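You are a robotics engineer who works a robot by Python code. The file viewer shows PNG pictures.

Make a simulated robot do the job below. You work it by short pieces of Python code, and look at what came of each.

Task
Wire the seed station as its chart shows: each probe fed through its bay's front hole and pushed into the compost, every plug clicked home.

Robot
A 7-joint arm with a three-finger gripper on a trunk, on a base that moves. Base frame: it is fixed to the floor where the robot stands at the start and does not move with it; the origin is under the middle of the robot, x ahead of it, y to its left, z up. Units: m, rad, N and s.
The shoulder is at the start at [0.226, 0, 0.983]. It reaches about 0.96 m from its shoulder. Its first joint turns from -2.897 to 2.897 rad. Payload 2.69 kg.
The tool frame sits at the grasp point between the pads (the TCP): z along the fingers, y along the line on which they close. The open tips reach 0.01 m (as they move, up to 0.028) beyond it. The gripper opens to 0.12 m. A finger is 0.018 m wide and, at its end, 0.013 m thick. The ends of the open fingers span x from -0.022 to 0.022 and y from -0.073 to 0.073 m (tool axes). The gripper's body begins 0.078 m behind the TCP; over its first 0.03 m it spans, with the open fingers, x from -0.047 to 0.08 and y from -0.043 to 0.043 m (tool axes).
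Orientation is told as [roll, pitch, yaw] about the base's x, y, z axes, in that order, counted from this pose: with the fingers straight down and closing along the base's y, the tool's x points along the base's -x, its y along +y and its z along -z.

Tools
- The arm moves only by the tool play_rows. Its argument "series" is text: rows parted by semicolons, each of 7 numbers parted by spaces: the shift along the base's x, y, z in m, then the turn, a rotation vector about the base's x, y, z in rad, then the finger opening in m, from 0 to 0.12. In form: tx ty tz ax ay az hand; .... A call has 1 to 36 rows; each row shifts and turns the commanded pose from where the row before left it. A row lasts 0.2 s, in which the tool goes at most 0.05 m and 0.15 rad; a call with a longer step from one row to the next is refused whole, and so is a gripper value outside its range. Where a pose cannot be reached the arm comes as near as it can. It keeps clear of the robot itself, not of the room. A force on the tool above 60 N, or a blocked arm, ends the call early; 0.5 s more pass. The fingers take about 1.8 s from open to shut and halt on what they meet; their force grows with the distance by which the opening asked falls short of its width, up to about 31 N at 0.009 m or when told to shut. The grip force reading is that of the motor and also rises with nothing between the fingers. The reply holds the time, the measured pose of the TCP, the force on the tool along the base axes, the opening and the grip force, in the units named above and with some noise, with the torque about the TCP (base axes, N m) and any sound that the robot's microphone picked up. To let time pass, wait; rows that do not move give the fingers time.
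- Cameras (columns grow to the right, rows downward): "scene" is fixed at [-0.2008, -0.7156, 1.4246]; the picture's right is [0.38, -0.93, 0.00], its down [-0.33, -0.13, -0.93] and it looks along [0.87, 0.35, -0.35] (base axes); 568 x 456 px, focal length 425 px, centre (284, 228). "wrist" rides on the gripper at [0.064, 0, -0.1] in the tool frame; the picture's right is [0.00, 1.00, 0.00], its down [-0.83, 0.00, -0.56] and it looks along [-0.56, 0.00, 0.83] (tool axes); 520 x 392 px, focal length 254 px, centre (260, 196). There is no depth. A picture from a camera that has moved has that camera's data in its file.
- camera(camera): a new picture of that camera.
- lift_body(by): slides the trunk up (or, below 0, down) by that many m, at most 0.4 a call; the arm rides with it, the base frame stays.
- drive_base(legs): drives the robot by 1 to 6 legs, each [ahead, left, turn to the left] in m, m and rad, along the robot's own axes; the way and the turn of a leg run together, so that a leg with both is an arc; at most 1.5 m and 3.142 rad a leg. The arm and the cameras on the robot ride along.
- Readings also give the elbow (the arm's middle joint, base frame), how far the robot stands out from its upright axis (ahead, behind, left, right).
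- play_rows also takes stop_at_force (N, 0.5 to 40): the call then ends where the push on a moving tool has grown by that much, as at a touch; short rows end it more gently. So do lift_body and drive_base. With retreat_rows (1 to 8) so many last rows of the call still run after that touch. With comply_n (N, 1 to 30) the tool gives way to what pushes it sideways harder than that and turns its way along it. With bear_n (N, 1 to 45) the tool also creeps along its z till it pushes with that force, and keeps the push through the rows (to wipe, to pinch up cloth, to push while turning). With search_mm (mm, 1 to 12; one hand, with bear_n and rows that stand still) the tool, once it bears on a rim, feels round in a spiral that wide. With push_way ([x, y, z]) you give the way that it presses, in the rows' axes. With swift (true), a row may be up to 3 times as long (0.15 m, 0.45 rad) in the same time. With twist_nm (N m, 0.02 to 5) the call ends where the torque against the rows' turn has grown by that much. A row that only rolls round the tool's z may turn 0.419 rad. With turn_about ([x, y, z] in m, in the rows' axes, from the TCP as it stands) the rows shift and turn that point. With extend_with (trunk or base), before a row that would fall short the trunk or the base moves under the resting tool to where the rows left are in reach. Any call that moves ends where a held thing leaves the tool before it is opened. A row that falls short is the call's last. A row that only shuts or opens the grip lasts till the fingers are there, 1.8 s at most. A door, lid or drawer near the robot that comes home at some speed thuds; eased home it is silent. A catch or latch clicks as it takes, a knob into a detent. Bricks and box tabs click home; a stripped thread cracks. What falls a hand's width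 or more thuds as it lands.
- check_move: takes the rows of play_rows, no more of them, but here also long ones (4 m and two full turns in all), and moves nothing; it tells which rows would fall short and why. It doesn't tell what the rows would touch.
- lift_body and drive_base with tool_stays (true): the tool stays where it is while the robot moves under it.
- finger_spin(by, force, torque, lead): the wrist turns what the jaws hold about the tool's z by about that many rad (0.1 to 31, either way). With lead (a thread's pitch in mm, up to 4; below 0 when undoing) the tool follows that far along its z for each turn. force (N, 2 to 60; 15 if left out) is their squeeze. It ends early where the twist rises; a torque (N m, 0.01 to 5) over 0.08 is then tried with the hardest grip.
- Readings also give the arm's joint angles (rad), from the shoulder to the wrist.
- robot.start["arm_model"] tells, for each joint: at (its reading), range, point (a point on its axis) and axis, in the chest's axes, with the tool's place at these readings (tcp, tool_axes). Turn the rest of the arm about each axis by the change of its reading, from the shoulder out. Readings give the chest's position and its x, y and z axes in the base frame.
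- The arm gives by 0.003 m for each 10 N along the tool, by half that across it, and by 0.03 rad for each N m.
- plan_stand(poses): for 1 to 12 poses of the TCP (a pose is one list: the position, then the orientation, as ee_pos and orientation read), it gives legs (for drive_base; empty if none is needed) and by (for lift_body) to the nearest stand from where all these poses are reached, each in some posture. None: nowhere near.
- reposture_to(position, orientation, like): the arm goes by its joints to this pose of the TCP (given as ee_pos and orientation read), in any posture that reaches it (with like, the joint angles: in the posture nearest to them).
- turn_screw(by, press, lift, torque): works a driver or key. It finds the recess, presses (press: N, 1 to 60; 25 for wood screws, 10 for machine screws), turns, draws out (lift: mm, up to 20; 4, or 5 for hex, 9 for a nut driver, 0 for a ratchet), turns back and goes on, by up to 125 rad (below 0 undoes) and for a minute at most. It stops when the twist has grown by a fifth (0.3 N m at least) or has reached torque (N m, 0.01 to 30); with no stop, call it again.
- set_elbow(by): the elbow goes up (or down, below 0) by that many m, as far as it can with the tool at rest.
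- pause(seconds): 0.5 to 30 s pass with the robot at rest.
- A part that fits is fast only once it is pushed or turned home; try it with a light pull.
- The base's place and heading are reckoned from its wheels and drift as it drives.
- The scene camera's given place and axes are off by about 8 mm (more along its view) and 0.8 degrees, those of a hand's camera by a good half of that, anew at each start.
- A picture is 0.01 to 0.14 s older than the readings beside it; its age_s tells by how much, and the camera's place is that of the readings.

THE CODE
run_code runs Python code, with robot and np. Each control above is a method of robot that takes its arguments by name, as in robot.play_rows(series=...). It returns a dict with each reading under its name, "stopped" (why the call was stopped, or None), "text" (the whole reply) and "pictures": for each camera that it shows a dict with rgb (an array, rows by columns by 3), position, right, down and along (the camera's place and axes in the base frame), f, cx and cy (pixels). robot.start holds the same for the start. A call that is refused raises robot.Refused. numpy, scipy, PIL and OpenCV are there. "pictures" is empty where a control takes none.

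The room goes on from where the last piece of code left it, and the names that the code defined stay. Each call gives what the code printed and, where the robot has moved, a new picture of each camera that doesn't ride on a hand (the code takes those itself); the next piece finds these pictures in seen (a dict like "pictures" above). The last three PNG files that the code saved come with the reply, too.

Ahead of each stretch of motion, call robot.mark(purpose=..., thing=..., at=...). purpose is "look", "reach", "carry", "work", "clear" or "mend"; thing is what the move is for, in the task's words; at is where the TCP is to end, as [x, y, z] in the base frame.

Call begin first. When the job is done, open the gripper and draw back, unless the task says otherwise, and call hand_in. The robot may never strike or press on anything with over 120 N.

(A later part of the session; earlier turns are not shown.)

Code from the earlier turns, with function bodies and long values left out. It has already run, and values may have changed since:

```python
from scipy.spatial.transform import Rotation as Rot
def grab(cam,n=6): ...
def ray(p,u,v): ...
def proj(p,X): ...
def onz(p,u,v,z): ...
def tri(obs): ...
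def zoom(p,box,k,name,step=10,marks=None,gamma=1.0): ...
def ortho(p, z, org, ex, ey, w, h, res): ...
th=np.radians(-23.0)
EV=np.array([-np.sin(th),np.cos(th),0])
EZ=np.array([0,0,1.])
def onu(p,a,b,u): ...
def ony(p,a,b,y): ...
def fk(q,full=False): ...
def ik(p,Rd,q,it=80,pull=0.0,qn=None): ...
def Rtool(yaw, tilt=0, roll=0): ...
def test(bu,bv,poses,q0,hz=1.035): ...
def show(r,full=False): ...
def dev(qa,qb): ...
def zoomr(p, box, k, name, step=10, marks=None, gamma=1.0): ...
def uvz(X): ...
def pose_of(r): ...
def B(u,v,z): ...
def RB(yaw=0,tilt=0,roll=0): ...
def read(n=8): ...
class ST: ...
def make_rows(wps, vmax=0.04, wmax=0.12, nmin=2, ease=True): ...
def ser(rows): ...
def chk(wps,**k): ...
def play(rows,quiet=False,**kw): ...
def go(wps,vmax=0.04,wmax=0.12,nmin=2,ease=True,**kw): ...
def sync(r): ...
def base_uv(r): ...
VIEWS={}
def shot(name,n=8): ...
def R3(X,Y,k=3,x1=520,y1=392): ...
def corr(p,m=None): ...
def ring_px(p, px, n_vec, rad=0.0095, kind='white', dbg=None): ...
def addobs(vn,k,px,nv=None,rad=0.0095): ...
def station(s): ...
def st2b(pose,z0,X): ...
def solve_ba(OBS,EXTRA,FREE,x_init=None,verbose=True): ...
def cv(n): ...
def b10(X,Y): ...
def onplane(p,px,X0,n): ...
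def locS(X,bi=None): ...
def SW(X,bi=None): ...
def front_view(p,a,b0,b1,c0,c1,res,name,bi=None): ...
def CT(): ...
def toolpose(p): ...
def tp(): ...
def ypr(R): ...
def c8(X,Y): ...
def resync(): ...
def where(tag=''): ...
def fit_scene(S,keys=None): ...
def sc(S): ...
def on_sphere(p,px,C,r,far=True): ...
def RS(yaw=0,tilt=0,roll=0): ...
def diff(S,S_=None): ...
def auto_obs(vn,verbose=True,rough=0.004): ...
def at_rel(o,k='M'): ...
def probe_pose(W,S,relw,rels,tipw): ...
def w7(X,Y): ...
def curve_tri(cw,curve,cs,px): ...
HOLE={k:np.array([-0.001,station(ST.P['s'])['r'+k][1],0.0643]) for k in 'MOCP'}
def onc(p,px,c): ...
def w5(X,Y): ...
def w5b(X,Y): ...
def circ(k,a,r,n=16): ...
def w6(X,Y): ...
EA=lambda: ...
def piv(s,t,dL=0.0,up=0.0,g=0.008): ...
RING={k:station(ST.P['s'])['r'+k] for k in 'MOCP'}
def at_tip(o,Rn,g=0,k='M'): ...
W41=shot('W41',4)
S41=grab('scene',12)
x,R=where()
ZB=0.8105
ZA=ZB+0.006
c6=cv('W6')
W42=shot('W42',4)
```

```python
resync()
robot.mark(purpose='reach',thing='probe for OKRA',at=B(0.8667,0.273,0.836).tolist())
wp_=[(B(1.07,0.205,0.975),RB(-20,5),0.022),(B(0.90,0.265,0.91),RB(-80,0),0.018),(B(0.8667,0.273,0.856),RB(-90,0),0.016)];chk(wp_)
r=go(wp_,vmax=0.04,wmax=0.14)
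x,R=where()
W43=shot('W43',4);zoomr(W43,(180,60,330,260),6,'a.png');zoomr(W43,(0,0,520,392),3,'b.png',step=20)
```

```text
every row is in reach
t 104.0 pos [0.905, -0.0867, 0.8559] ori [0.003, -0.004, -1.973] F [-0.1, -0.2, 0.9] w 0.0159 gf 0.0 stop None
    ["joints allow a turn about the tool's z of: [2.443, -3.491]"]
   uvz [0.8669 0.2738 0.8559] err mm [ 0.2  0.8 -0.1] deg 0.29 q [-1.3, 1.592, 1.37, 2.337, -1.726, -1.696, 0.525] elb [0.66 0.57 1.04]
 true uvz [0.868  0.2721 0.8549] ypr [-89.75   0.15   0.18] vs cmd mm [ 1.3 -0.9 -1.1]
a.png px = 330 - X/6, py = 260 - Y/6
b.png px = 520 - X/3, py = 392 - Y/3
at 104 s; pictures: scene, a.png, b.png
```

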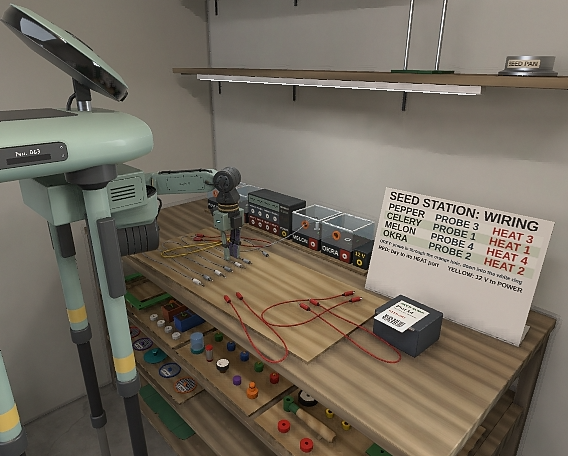

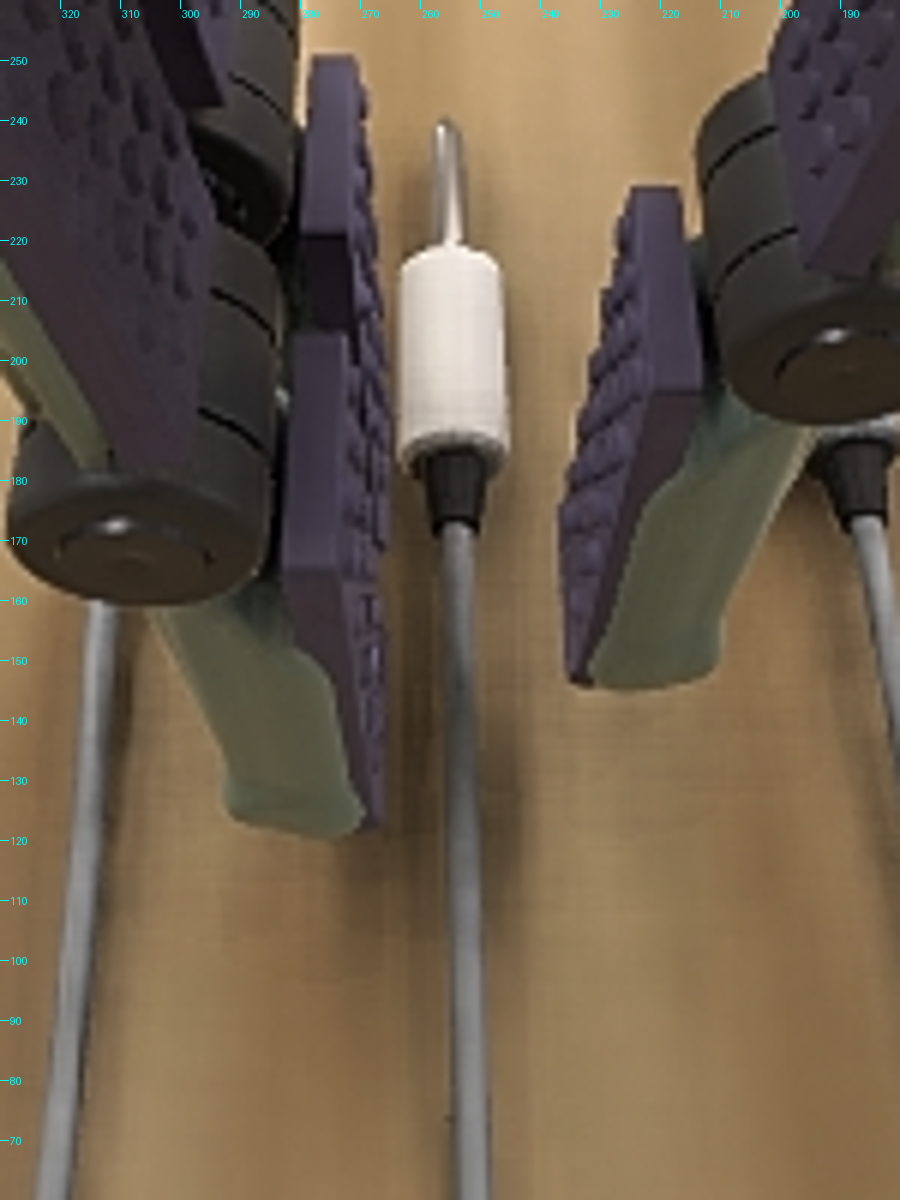

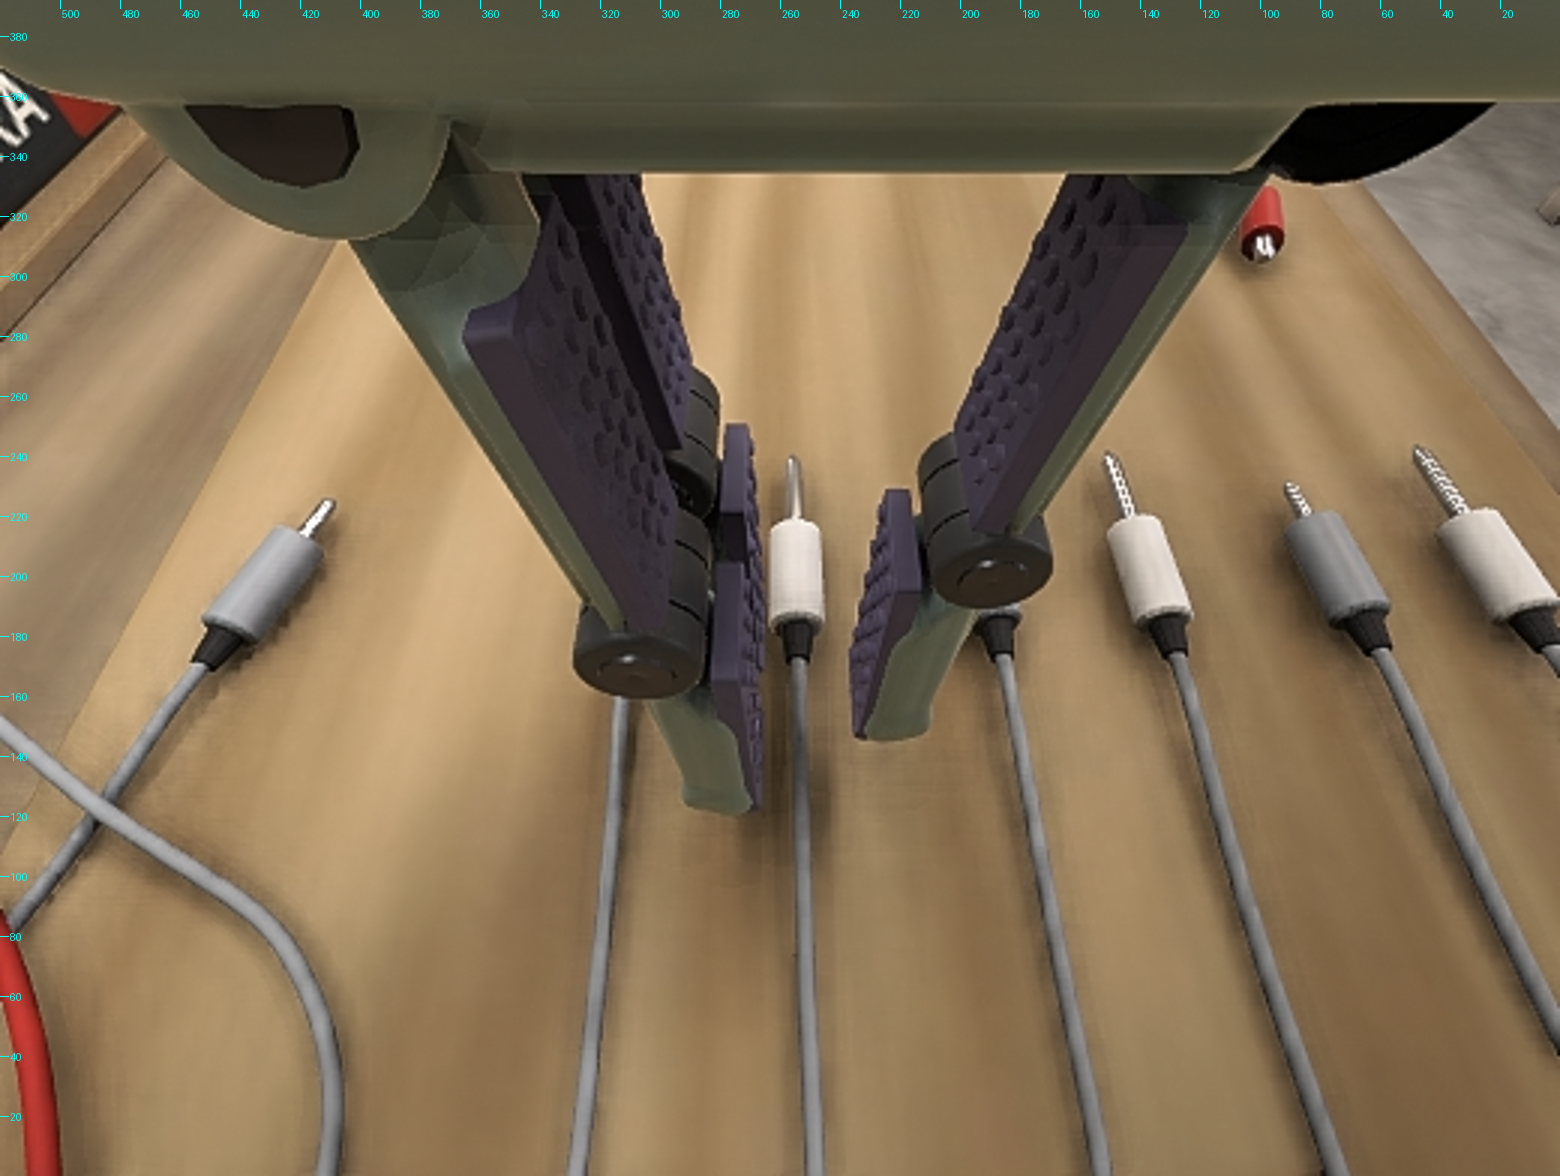

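```python
def toT(W,px,z):
    x,R=toolpose(W);return R.T@(onz(corr(W),*px,z)-x)
rel=toT(W43,(254.2,172.3),ZA);tip=toT(W43,(255.8,240.5),ZA);print(rel,tip,np.linalg.norm(rel-tip))
x,R=toolpose(W43)
dp=R@np.array([rel[0]+0.014,rel[1],0]);dp[2]=0
r=go([(ST.p+dp+[0,0,0.8405-x[2]],ST.R,0.015)],vmax=0.008)
r=play([[0,0,-0.002,0,0,0,0.015]]*3,stop_at_force=2.5)
x,R=where()
r=play([[0,0,-0.0005,0,0,0,0.005],[0,0,0,0,0,0,0.0],[0,0,0,0,0,0,0.0]])
W44=shot('W44',3);zoomr(W44,(200,110,300,270),6,'a.png')
robot.mark(purpose='carry',thing='OKRA probe',at=SW((-0.03,-0.29,0.07)).tolist())
resync()
r=go([(ST.p+B(0.002,-0.006,0.035),ST.R,0.0)],vmax=0.015)
W45=shot('W45',3);zoomr(W45,(200,110,300,270),6,'b.png')
S45=grab('scene',8);zoom(S45,(215,235,265,280),20,'c.png',step=5)
```

```text
[-0.0144  0.0015  0.0384] [-0.0734  0.0018  0.0386] 0.05902167882605861
t 104.8 pos [0.9054, -0.0873, 0.8411] ori [0.001, -0.002, -1.973] F [0.7, 0.2, -0.2] w 0.0159 gf 0.1 stop None
    ["joints allow a turn about the tool's z of: [2.443, -3.491]"]
   uvz [0.8675 0.2734 0.8411] err mm [-0.6  0.8 -0.5] deg 0.14 q [-1.302, 1.559, 1.435, 2.344, -1.658, -1.674, 0.529] elb [0.66 0.56 1.03]
t 106.2 pos [0.9053, -0.0879, 0.8364] ori [0.003, -0.002, -1.973] F [-0.5, 0.3, 0.0] w 0.0159 gf 0.0 stop stopped in row 3: the force on the tool changed by as much as was asked; the commanded pose now lies on the row's line, as far along as the tool got
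    ["joints allow a turn about the tool's z of: [2.443, -3.491]", "stopped in row 3: the force on the tool changed by as much as was asked; the commanded pose now lies on the row's line, as far along as the tool got"]
   uvz [0.8677 0.2728 0.8364] err mm [0. 0. 0.] deg 0.0 q [-1.304, 1.553, 1.445, 2.346, -1.648, -1.67, 0.529] elb [0.66 0.57 1.04]
 true uvz [0.8694 0.2736 0.837 ] ypr [-89.7    0.21   0.08] vs cmd mm [1.7 0.8 0.6]
t 107.2 pos [0.9053, -0.0879, 0.8364] ori [0.003, -0.002, -1.973] F [-0.1, -1.5, 0.5] w 0.0018 gf 26.5 stop None
    ['mean force: [-0.34, -0.01, -0.3]', "joints allow a turn about the tool's z of: [2.443, -3.491]"]
   uvz [0.8677 0.2728 0.8364] err mm [0.  0.  0.5] deg 0.0 q [-1.304, 1.553, 1.445, 2.346, -1.648, -1.67, 0.529] elb [0.66 0.57 1.04]
a.png px = 300 - X/6, py = 270 - Y/6
t 108.1 pos [0.9052, -0.0944, 0.8722] ori [0.003, -0.002, -1.973] F [-0.4, 0.6, -0.3] w 0.0018 gf 30.6 stop None
    ["joints allow a turn about the tool's z of: [2.443, -3.491]"]
   uvz [0.8701 0.2668 0.8722] err mm [-1.3 -0.8  0.2] deg 0.37 q [-1.276, 1.592, 1.349, 2.327, -1.738, -1.714, 0.508] elb [0.66 0.56 1.05]
b.png px = 300 - X/6, py = 270 - Y/6
at 108 s; pictures: scene, a.png, b.png, c.png
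```

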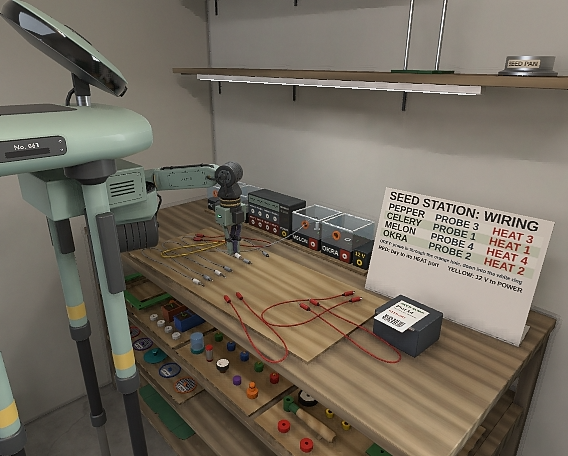

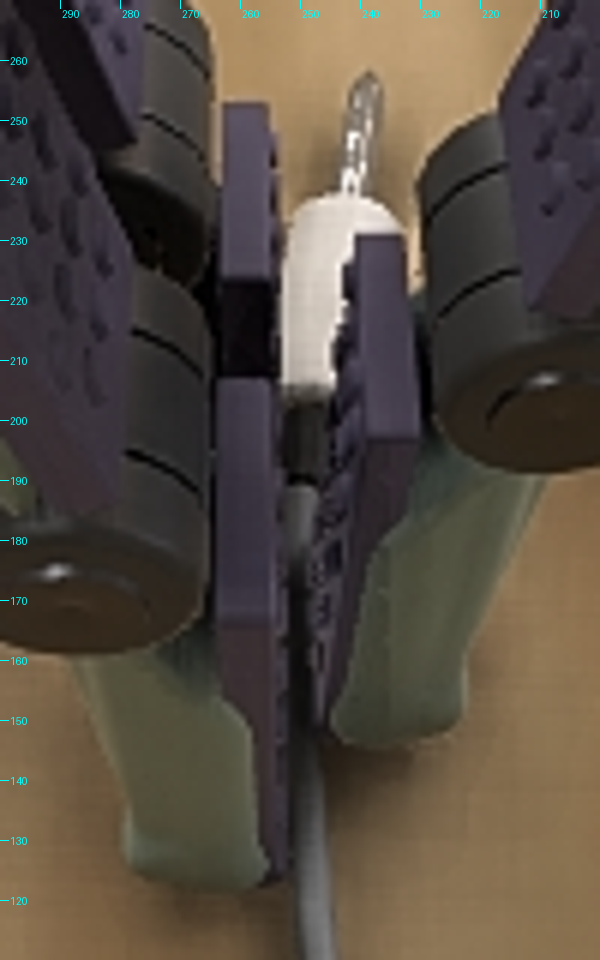

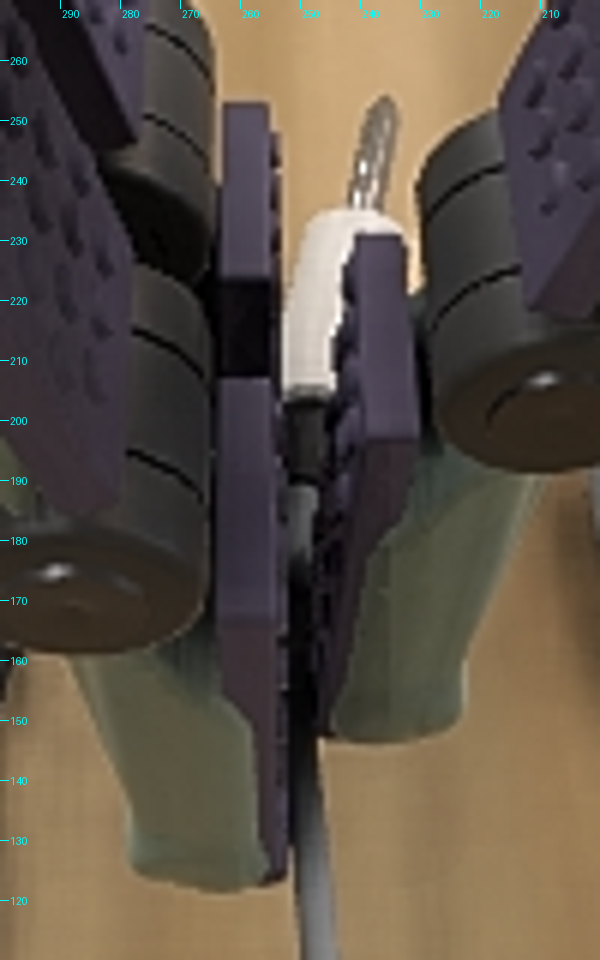

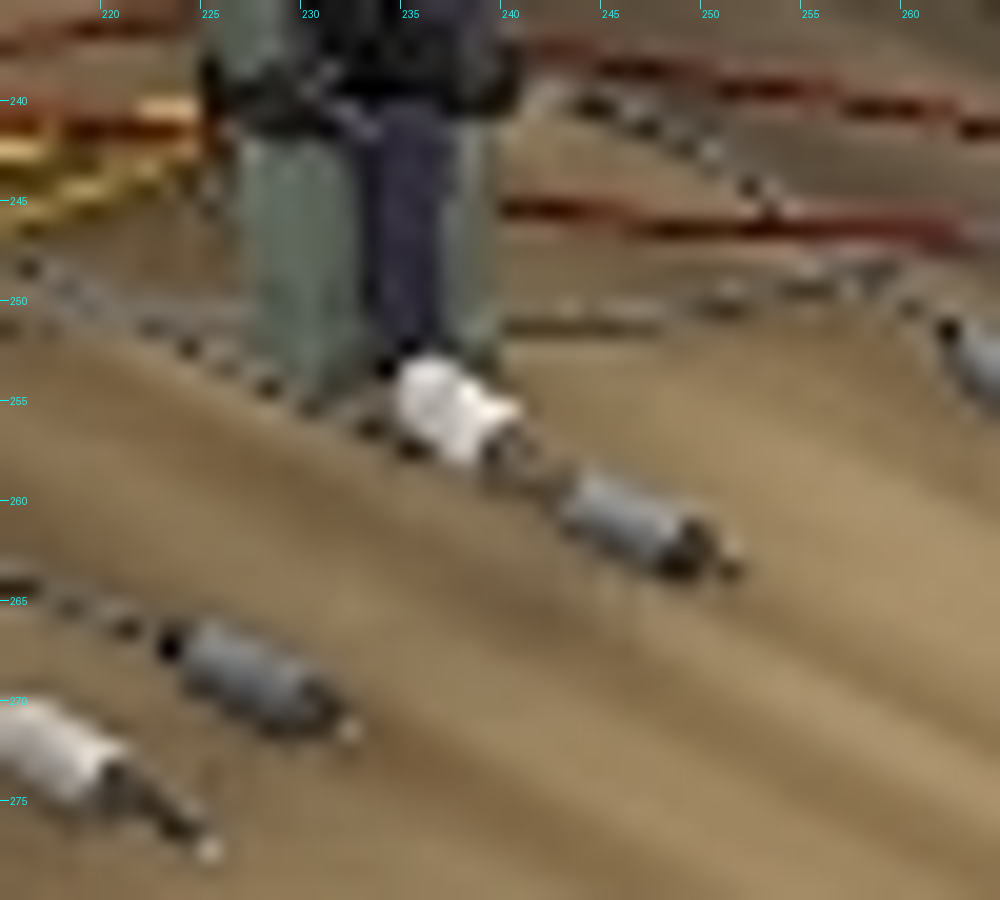

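```python
def held(relpx,tippx,zrel=0.0205,L=0.0595):
    t=CT();rel=onplane(t,relpx,np.array([0,0,zrel]),EZ)
    c=[on_sphere(t,tippx,rel,L,f) for f in(True,False)];tip=c[0]
    dv=(tip-rel)/np.linalg.norm(tip-rel)
    print('rel',rel,'tip',tip,'droop %.1f side %.1f'%(np.degrees(np.arcsin(dv[2])),np.degrees(np.arctan2(dv[1],-dv[0]))));return rel,dv
def w6c(X,Y): return (300-X/6,270-Y/6)
held(w6c(301,486),w6c(371,70))
relT,dvT=held(w6c(301,486),w6c(389,94))
Rg=RS(10,10)
def at_rel(o,k): return (SW(HOLE[k]+o)-Rg@relT,Rg,0)
wp_=[(B(0.90,0.21,0.90),RB(-65,3),0),(B(0.99,0.09,0.925),RB(-10,9),0),at_rel([-0.072,0,0.001],'O')];chk(wp_)
r=go(wp_,vmax=0.035,wmax=0.12)
x,R=where()
W46=shot('W46',4);zoomr(W46,(190,130,310,290),6,'b.png')
S46=grab('scene',8);zoom(S46,(305,215,350,255),22,'c.png',step=5)
```

```text
rel [-0.0153 -0.0007  0.0205] tip [-0.074  -0.0104  0.0215] droop 0.9 side -9.4
rel [-0.0153 -0.0007  0.0205] tip [-0.0734 -0.0128  0.0247] droop 4.0 side -11.7
every row is in reach
t 112.1 pos [0.9814, -0.3603, 0.9158] ori [-0.004, -0.169, -0.229] F [0.0, 1.0, -0.8] w 0.0018 gf 30.9 stop None
    ["joints allow a turn about the tool's z of: [4.363, -1.571]"]
   uvz [1.0442 0.0518 0.9158] err mm [-0.5 -0.1  0.7] deg 0.53 q [-0.525, 1.864, 1.531, 1.731, -1.7, -1.527, -1.384] elb [0.85 0.37 1.14]
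 true uvz [1.0443 0.0514 0.914 ] ypr [10.1   9.55 -0.22] vs cmd mm [-0.3 -0.6 -1.1]
b.png px = 310 - X/6, py = 290 - Y/6
at 112 s; pictures: scene, b.png, c.png
```

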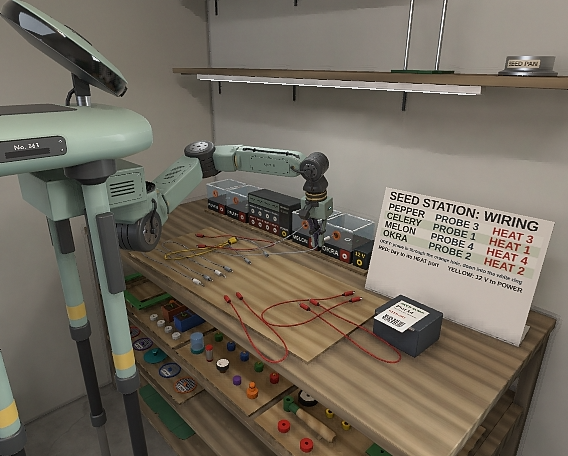

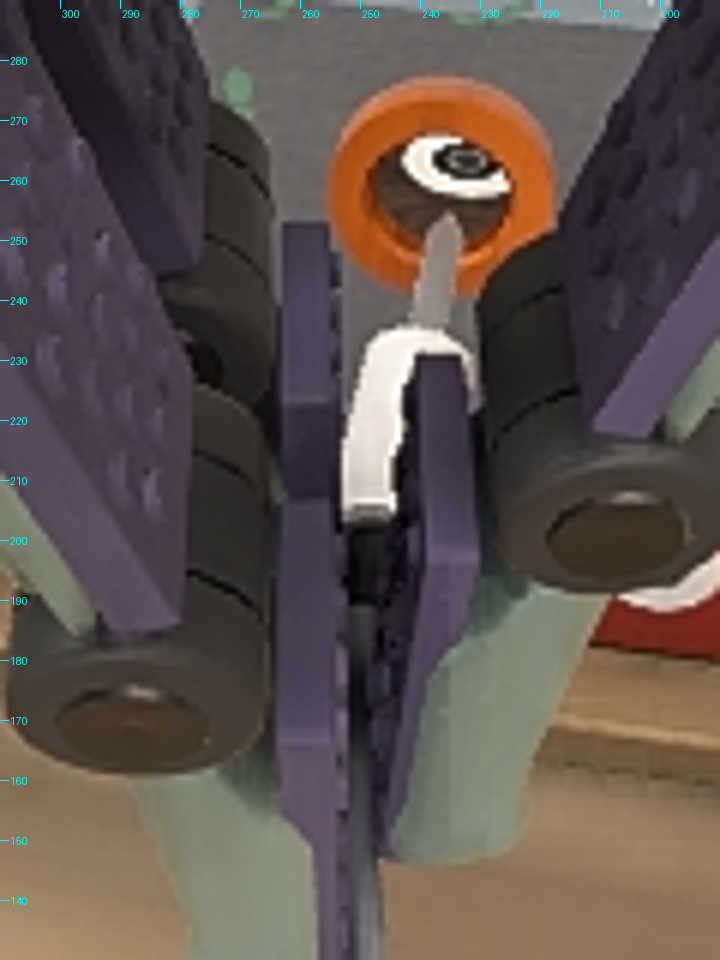

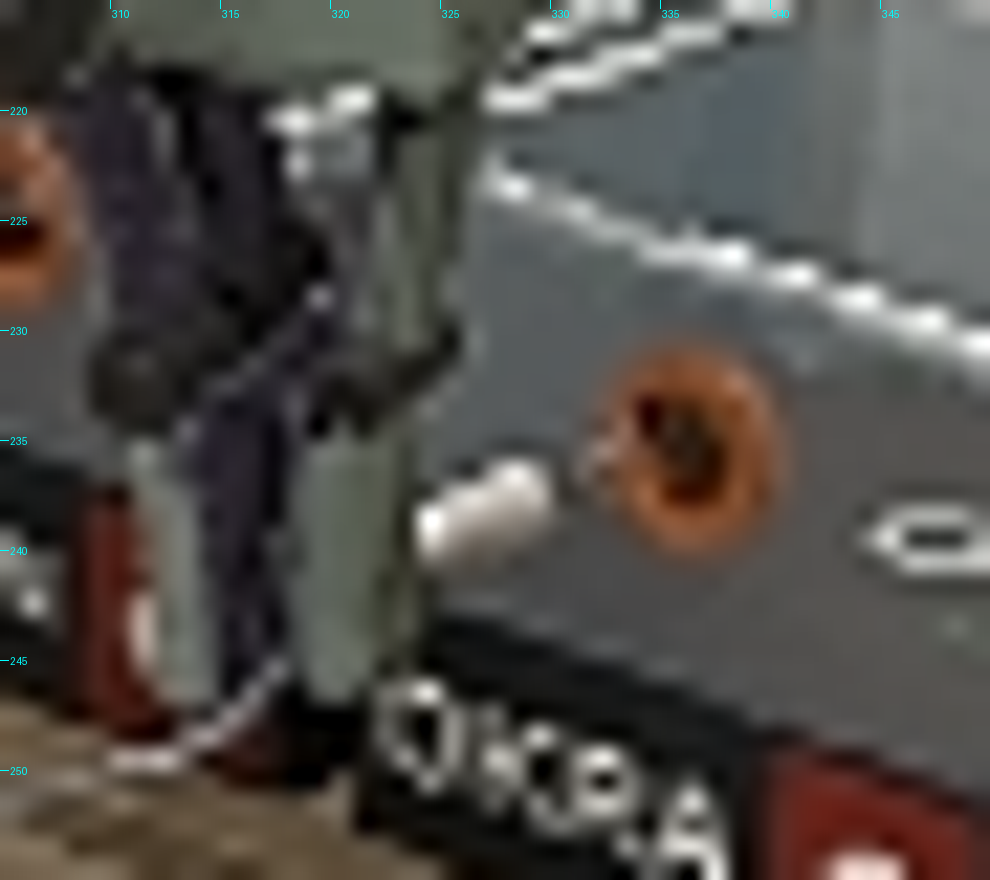

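```python
def w6d(X,Y): return (310-X/6,290-Y/6)
relT,dvT=held(w6d(361,606),w6d(449,213))
cw=corr(W46);x,R=toolpose(W46)
Hm=locS(onplane(cw,w6d(441,191),SW((-0.001,0,0)),EA()));print('hole seen',Hm,HOLE['O'])
tipW=x+R@(relT+0.0595*dvT);print('tip',locS(tipW),'shoulder',locS(x+R@(relT+0.035*dvT)),'rel',locS(x+R@relT))
print('tri tip',locS(tri([(cw,*w6d(449,213)),(sc(S46),333.3,235.3)])[0]),'body mid',locS(onplane(sc(S46),(327,238.3),x+R@(relT+0.022*dvT),EV)),locS(x+R@(relT+0.022*dvT)))
```

```text
rel [-0.0153 -0.0007  0.0205] tip [-0.0734 -0.0127  0.0245] droop 3.9 side -11.7
hole seen [-0.001  -0.2903  0.0643] [-0.001  -0.2897  0.0643]
tip [-0.0142 -0.2923  0.0697] shoulder [-0.0386 -0.2915  0.0674] rel [-0.0734 -0.2904  0.064 ]
tri tip [-0.0173 -0.2923  0.0707] body mid [-0.0484 -0.2911  0.0679] [-0.0516 -0.2911  0.0661]
at 112 s; pictures: none, as the robot has not moved
```

```python
robot.mark(purpose='carry',thing='OKRA probe, through the front hole',at=(ST.p+0.066*EA()).tolist())
def dS(a,b,c): return Rot.from_euler('z',th+ST.P['bp'][ST.base][2]).apply([a,b,c])
p0=ST.p.copy()
r=go([(p0+dS(0.012,0.001,-0.003),ST.R,0),(p0+dS(0.04,0.001,-0.003),ST.R,0),(p0+dS(0.058,0.0005,-0.002),ST.R,0)],vmax=0.008)
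r=play([[*dS(0.003,0,0),0,0,0,0]]*3,stop_at_force=2.0)
x,R=where();print('rel',locS(x+R@relT))
W47=shot('W47',4);zoomr(W47,(190,130,310,290),6,'b.png')
S47=grab('scene',8);zoom(S47,(315,215,360,255),22,'c.png',step=5)
```

```text
t 114.5 pos [1.0352, -0.3822, 0.9123] ori [-0.004, -0.169, -0.23] F [-0.4, -0.3, 0.1] w 0.0018 gf 30.5 stop None
    ["joints allow a turn about the tool's z of: [4.189, -1.745]"]
   uvz [1.1022 0.0527 0.9123] err mm [-0.4  0.  -0.8] deg 0.57 q [-0.442, 1.838, 1.569, 1.506, -1.677, -1.531, -1.237] elb [0.86 0.34 1.13]
t 115.9 pos [1.042, -0.3865, 0.9118] ori [-0.004, -0.169, -0.23] F [-0.8, 0.5, -1.2] w 0.0018 gf 31.0 stop stopped in row 3: the force on the tool changed by as much as was asked; the commanded pose now lies on the row's line, as far along as the tool got
    ["joints allow a turn about the tool's z of: [4.189, -1.745]", "stopped in row 3: the force on the tool changed by as much as was asked; the commanded pose now lies on the row's line, as far along as the tool got"]
   uvz [1.1102 0.0514 0.9118] err mm [0. 0. 0.] deg 0.0 q [-0.428, 1.831, 1.571, 1.473, -1.672, -1.534, -1.218] elb [0.86 0.34 1.12]
 true uvz [1.1095 0.0518 0.9136] ypr [10.11  9.67 -0.25] vs cmd mm [-0.6  0.4  1.8]
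rel [-0.0082 -0.2902  0.0637]
b.png px = 310 - X/6, py = 290 - Y/6
at 116 s; pictures: scene, b.png, c.png
```

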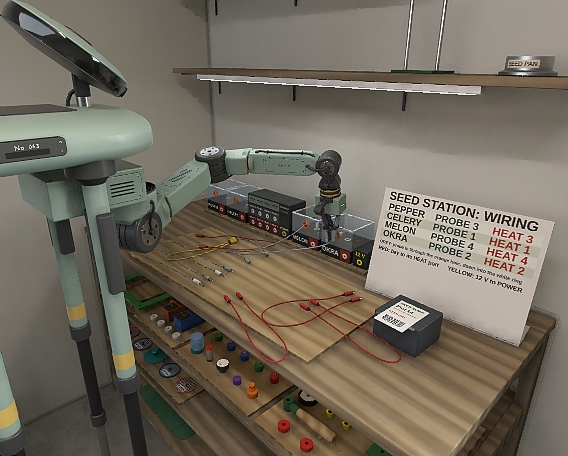

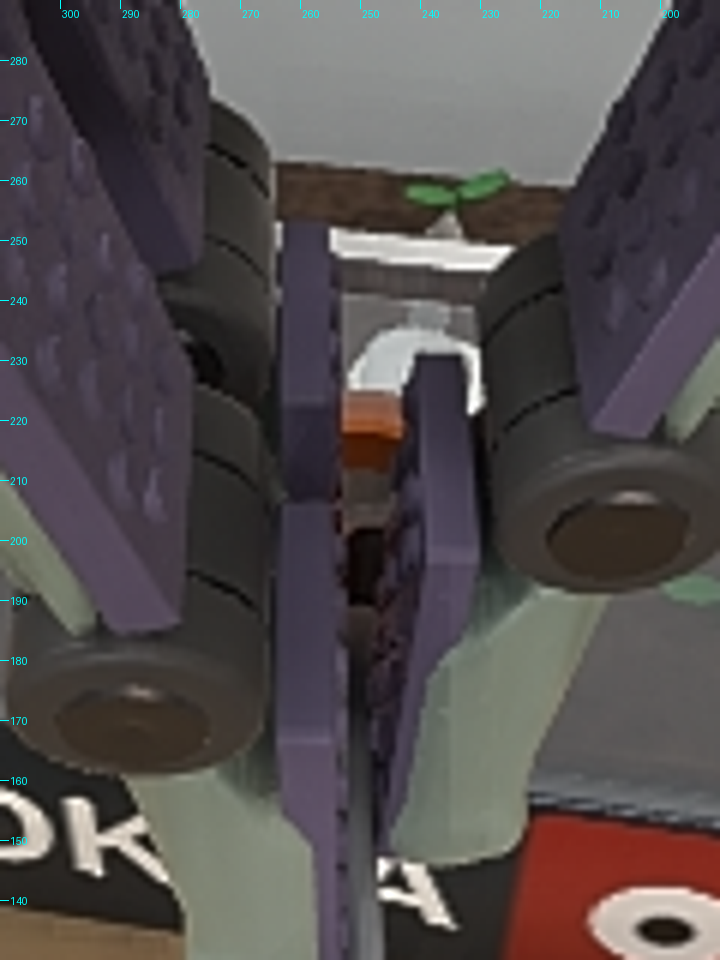

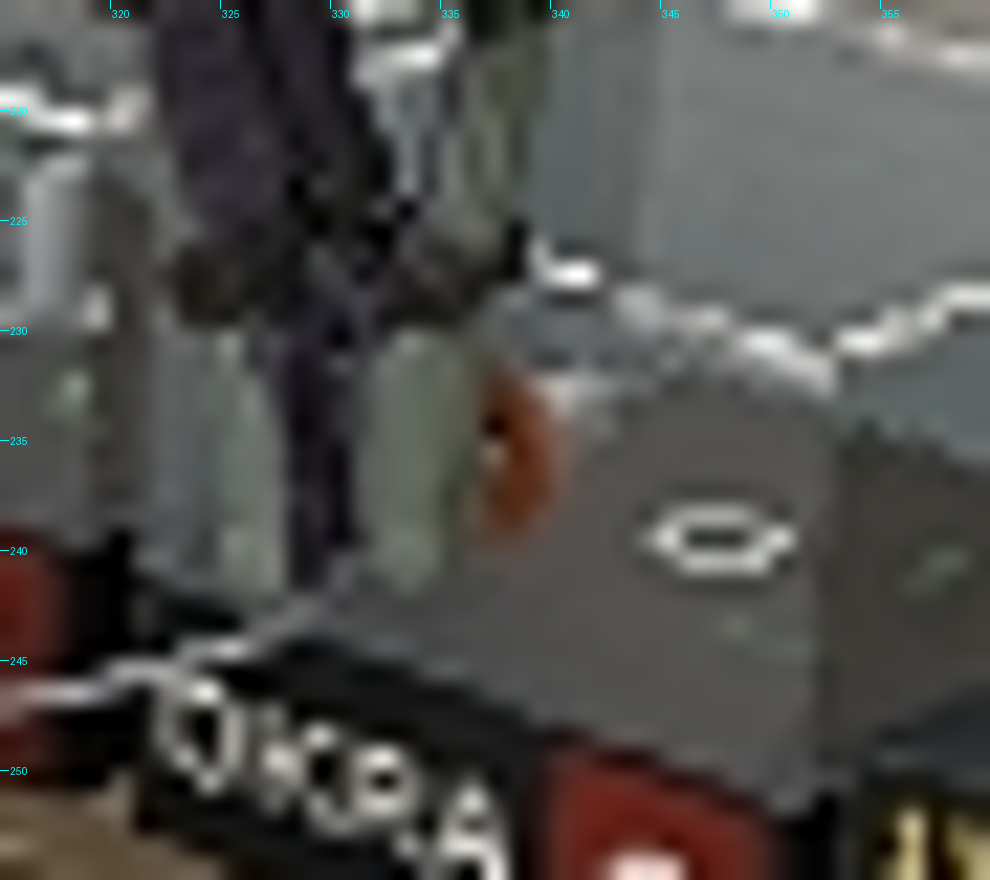

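```python
resync()
r=play([[0,0,0,0,0,0,0.008],[*dS(-0.0005,0,-0.004),0,0,0,0.008]])
W48=shot('W48',4);zoomr(W48,(200,90,310,270),6,'b.png',gamma=0.7)
S48=grab('scene',8);zoom(S48,(315,215,360,255),22,'c.png',step=5)
```

```text
t 116.9 pos [1.0415, -0.3838, 0.9083] ori [-0.004, -0.17, -0.229] F [-2.7, 0.5, 2.3] w 0.0084 gf 0.0 stop None
    ["joints allow a turn about the tool's z of: [4.189, -1.745]"]
   uvz [1.1087 0.0537 0.9083] err mm [-0.4  1.9 -1.3] deg 0.24 q [-0.429, 1.826, 1.573, 1.478, -1.667, -1.531, -1.222] elb [0.86 0.34 1.12]
b.png px = 310 - X/6, py = 270 - Y/6
at 117 s; pictures: scene, b.png, c.png
```

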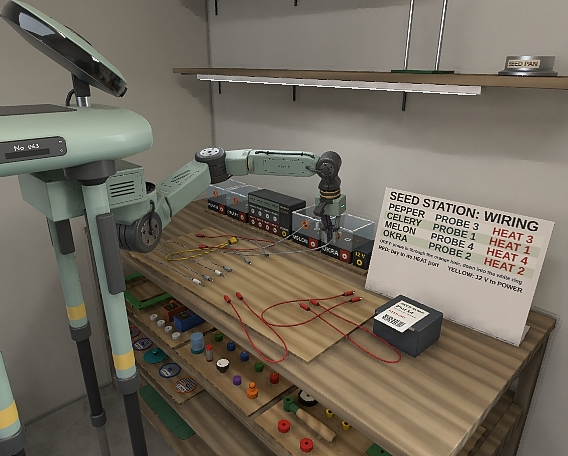

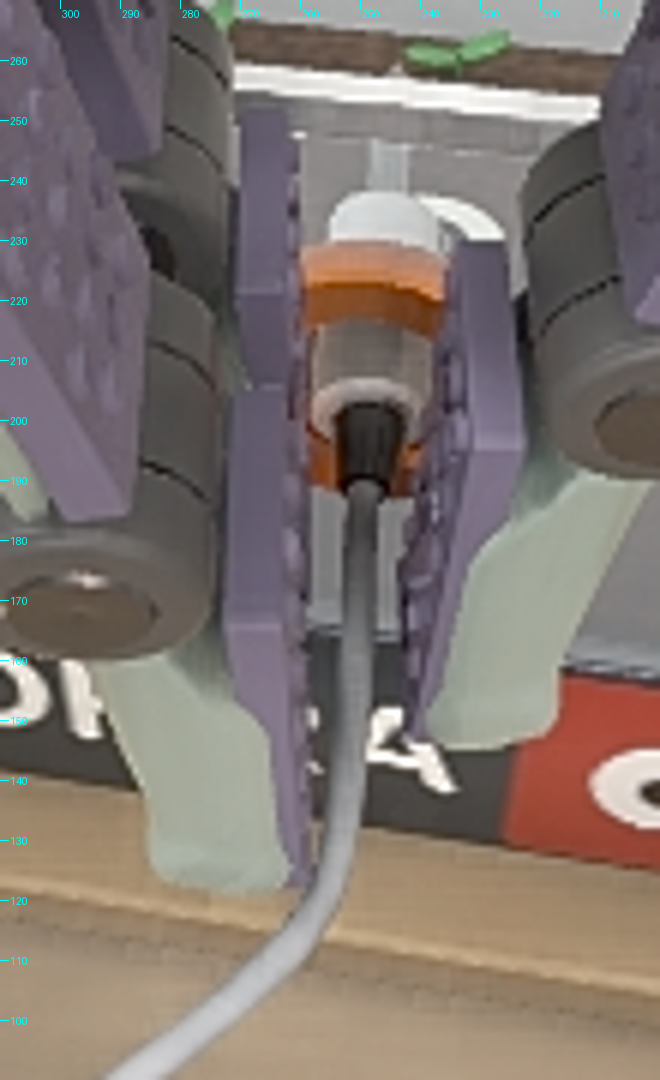

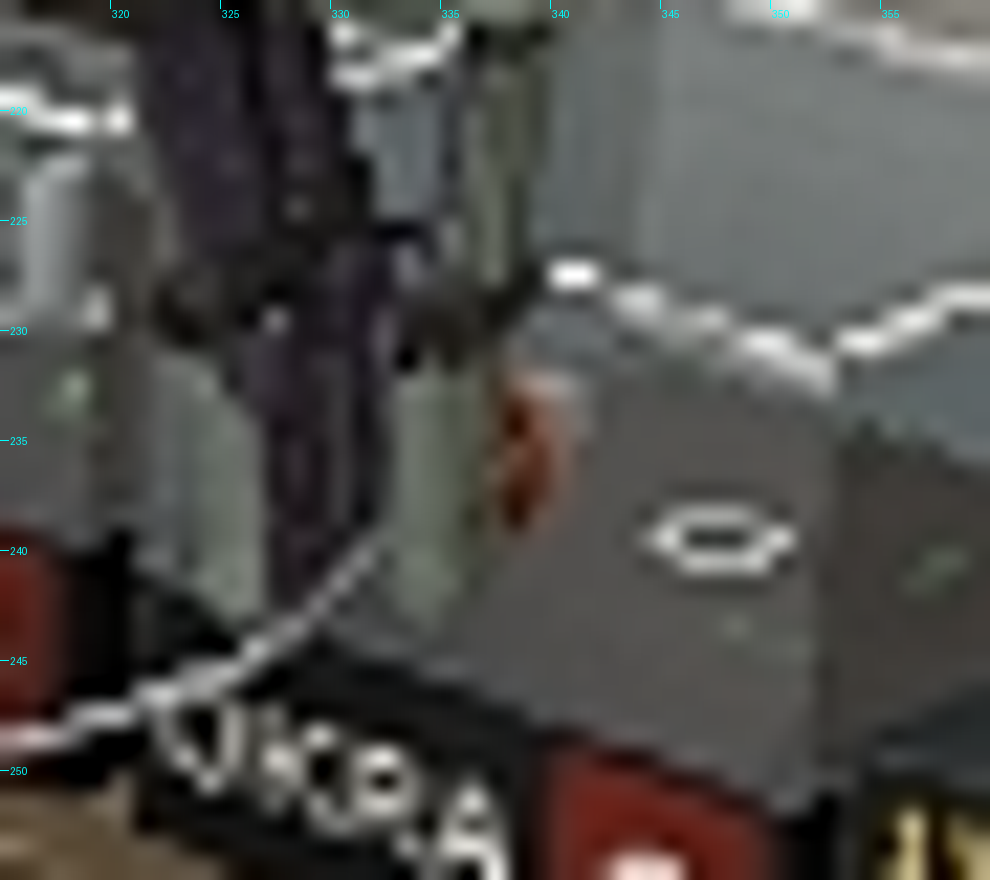

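```python
import inspect, time
where()
print(ST.g, ST.base, list(VIEWS.keys()))
```

```text
 true uvz [1.1083 0.0511 0.9086] ypr [10.13  9.69 -0.19] vs cmd mm [-0.8 -0.7 -1. ]
0.008 2 ['W1', 'W2', 'W3', 'W4', 'W5', 'W6', 'W7', 'W8', 'W9', 'W10', 'W11', 'W12', 'W13', 'W14', 'W15', 'W16', 'W17', 'W18', 'W19', 'W21', 'W22', 'W23', 'W24', 'W25', 'W26', 'W27', 'W28', 'W29', 'W30', 'W31', 'W32', 'W33', 'W34', 'W35', 'W36', 'W37', 'W38', 'W39', 'W40', 'W41', 'W42', 'W43', 'W44', 'W45', 'W46', 'W47', 'W48']
at 117 s; pictures: none, as the robot has not moved
```

```python
from PIL import Image
W=shot('W49')
print(type(W), W.keys() if hasattr(W,'keys') else None)
S=grab('scene',6)
Image.fromarray(np.clip(S['rgb'],0,255).astype(np.uint8)).resize((1136,912),Image.LANCZOS).save('s.png')
zoomr(W,(0,0,520,392),2,'w.png',step=40)
zoomr(W,(180,100,340,260),6,'w2.png')
import dis
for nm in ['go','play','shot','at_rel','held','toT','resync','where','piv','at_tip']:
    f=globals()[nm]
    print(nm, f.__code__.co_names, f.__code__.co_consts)
```

```text
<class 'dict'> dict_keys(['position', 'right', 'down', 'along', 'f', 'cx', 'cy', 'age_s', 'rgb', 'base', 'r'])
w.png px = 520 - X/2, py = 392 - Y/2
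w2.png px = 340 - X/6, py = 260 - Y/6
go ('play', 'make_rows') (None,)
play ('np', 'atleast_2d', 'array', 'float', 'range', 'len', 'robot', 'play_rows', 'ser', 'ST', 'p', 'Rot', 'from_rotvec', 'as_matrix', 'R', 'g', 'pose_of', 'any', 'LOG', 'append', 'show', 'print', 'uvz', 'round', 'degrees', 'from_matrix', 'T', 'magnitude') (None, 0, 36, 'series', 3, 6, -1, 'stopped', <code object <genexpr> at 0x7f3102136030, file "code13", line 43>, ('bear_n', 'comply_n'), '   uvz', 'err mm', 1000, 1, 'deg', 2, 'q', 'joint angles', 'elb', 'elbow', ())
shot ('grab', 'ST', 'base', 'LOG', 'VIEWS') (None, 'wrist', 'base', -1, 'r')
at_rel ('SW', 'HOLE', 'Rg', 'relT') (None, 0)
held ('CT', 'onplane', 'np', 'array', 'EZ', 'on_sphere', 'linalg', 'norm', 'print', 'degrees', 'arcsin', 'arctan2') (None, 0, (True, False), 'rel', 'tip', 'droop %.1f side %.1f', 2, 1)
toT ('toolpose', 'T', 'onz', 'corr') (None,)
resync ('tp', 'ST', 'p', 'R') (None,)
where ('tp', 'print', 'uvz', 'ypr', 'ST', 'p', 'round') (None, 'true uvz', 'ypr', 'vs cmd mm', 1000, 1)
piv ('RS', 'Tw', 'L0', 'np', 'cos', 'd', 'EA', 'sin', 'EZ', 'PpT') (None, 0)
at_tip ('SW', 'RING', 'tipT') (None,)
at 117 s; pictures: s.png, w.png, w2.png
```

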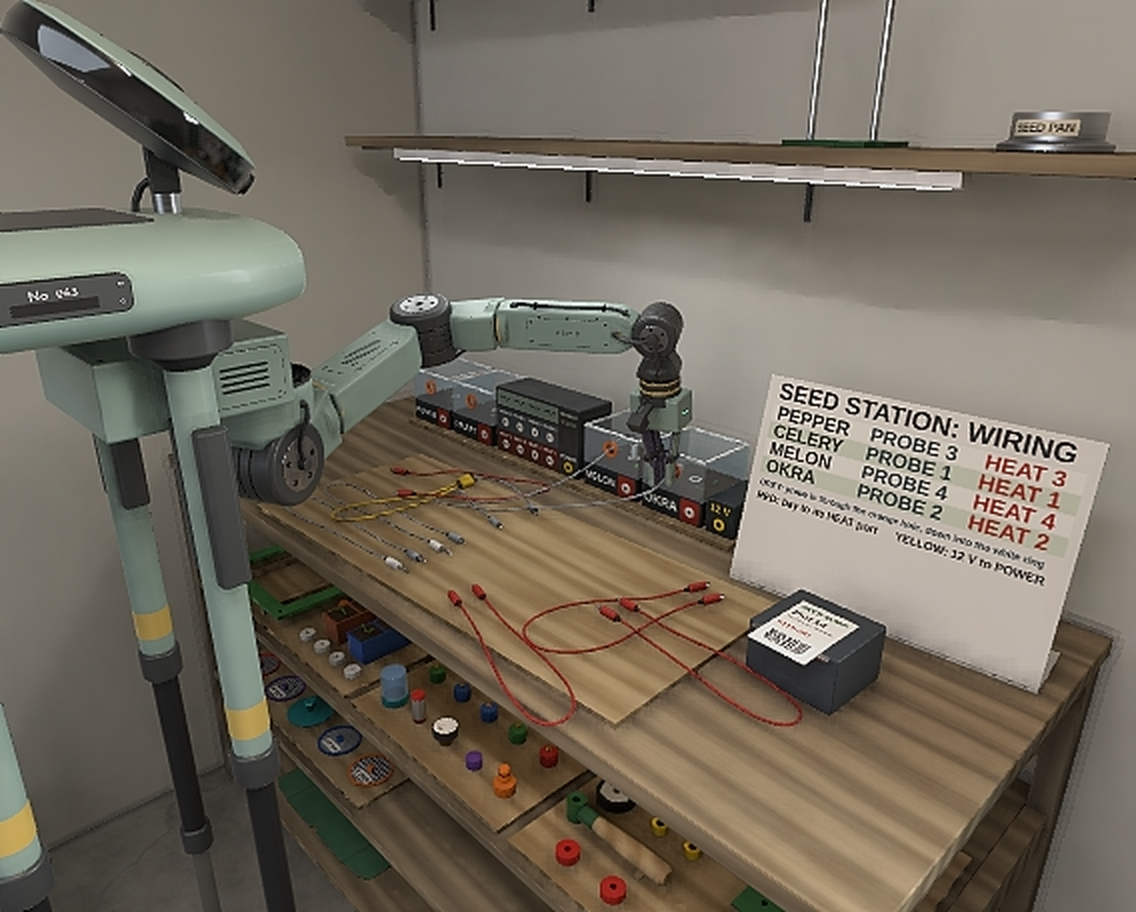

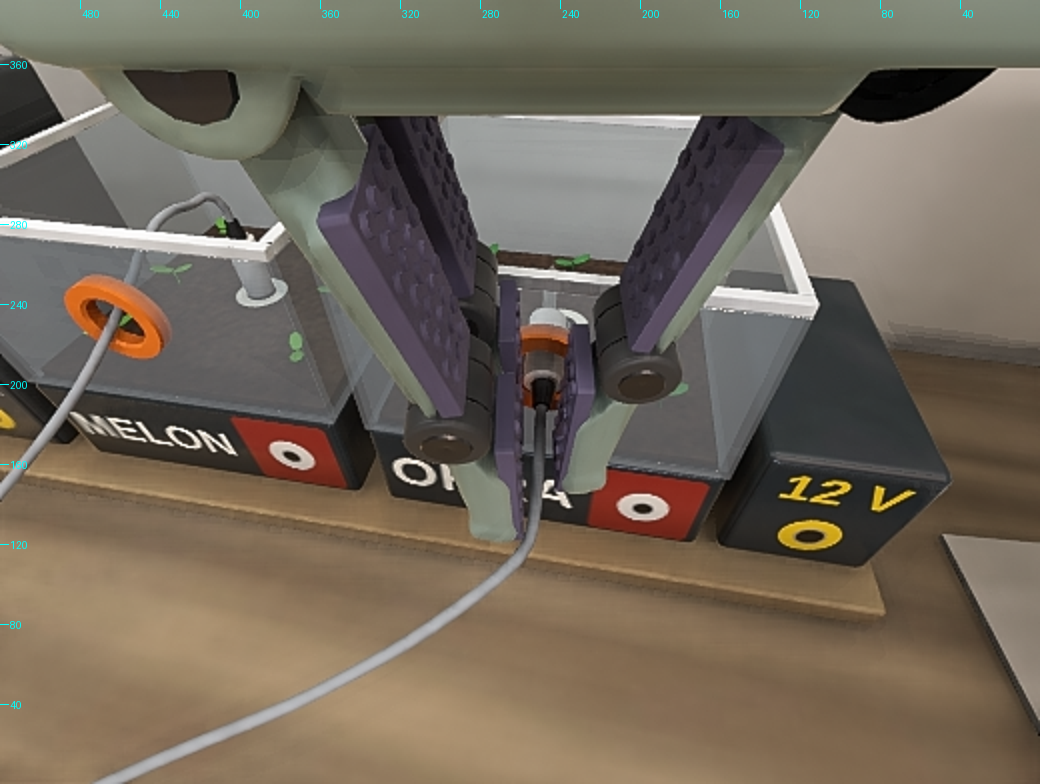

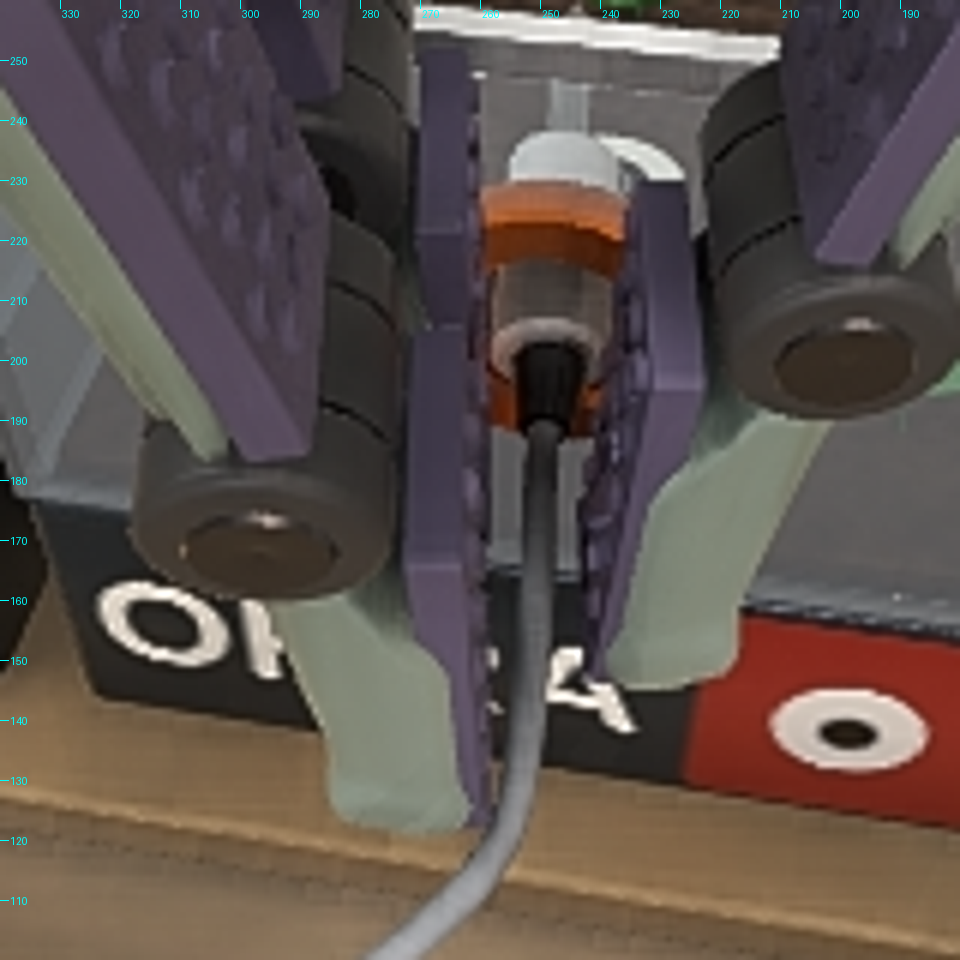

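```python
print(HOLE, RING)
print(locS(tp()[0]))
hb=HOLE['O'][1]
p0=ST.p.copy(); R0=ST.R.copy()
z=R0[:,2]
tgt=SW([0.030,hb,0.132])
robot.mark(purpose='reach',thing='OKRA probe, from inside the bay',at=[float(x) for x in tgt])
wps=[(p0-0.002*EA()-0.004*z,R0,0.014),
     (p0-0.003*EA()-0.025*z,R0,0.02),
     (SW([-0.030,hb,0.125]),RS(6,6),0.028),
     (SW([0.0,hb,0.138]),RS(2,2),0.03),
     (tgt,RS(0,0),0.03)]
print(chk(wps))
```

```text
{'M': array([-0.001 , -0.1517,  0.0643]), 'O': array([-0.001 , -0.2897,  0.0643]), 'C': array([-0.001 ,  0.2325,  0.0643]), 'P': array([-0.001 ,  0.3705,  0.0643])} {'M': array([ 0.0661, -0.1517,  0.0303]), 'O': array([ 0.0661, -0.2897,  0.0303]), 'C': array([0.0661, 0.2325, 0.0303]), 'P': array([0.0661, 0.3705, 0.0303])}
[-0.0278 -0.2933  0.0763]
every row is in reach
{'stopped': None, 'text': 'every row is in reach', 'every row is in reach': '', 'pictures': {}}
at 117 s; pictures: scene
```

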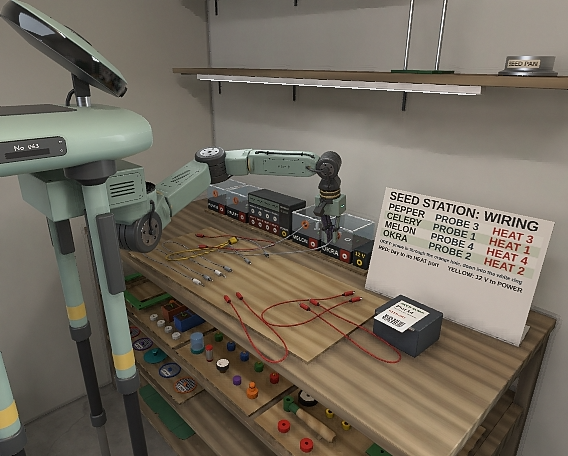

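```python
r=go(wps,vmax=0.025)
W=shot('W50')
zoomr(W,(0,0,520,392),2,'w.png',step=40)
zoomr(W,(180,40,340,200),6,'w2.png')
S=grab('scene',6)
zoom(S,(290,190,380,270),10,'s.png')
where()
```

```text
t 119.3 pos [1.0949, -0.4037, 0.9627] ori [0.0, -0.168, -0.632] F [-0.1, -0.3, 0.1] w 0.0306 gf 0.0 stop None
    ["joints allow a turn about the tool's z of: [3.491, -2.443]"]
   uvz [1.1656 0.0562 0.9627] err mm [-0.5  1.3 -1.6] deg 16.5 q [-0.335, 1.833, 1.497, 1.166, -1.686, -1.602, -0.613] elb [0.87 0.31 1.13]
w.png px = 520 - X/2, py = 392 - Y/2
w2.png px = 340 - X/6, py = 200 - Y/6
 true uvz [1.1653 0.0556 0.9636] ypr [-0.07 -0.04  0.29] vs cmd mm [-0.8  0.7 -0.7]
at 119 s; pictures: scene, w.png, w2.png, s.png
```

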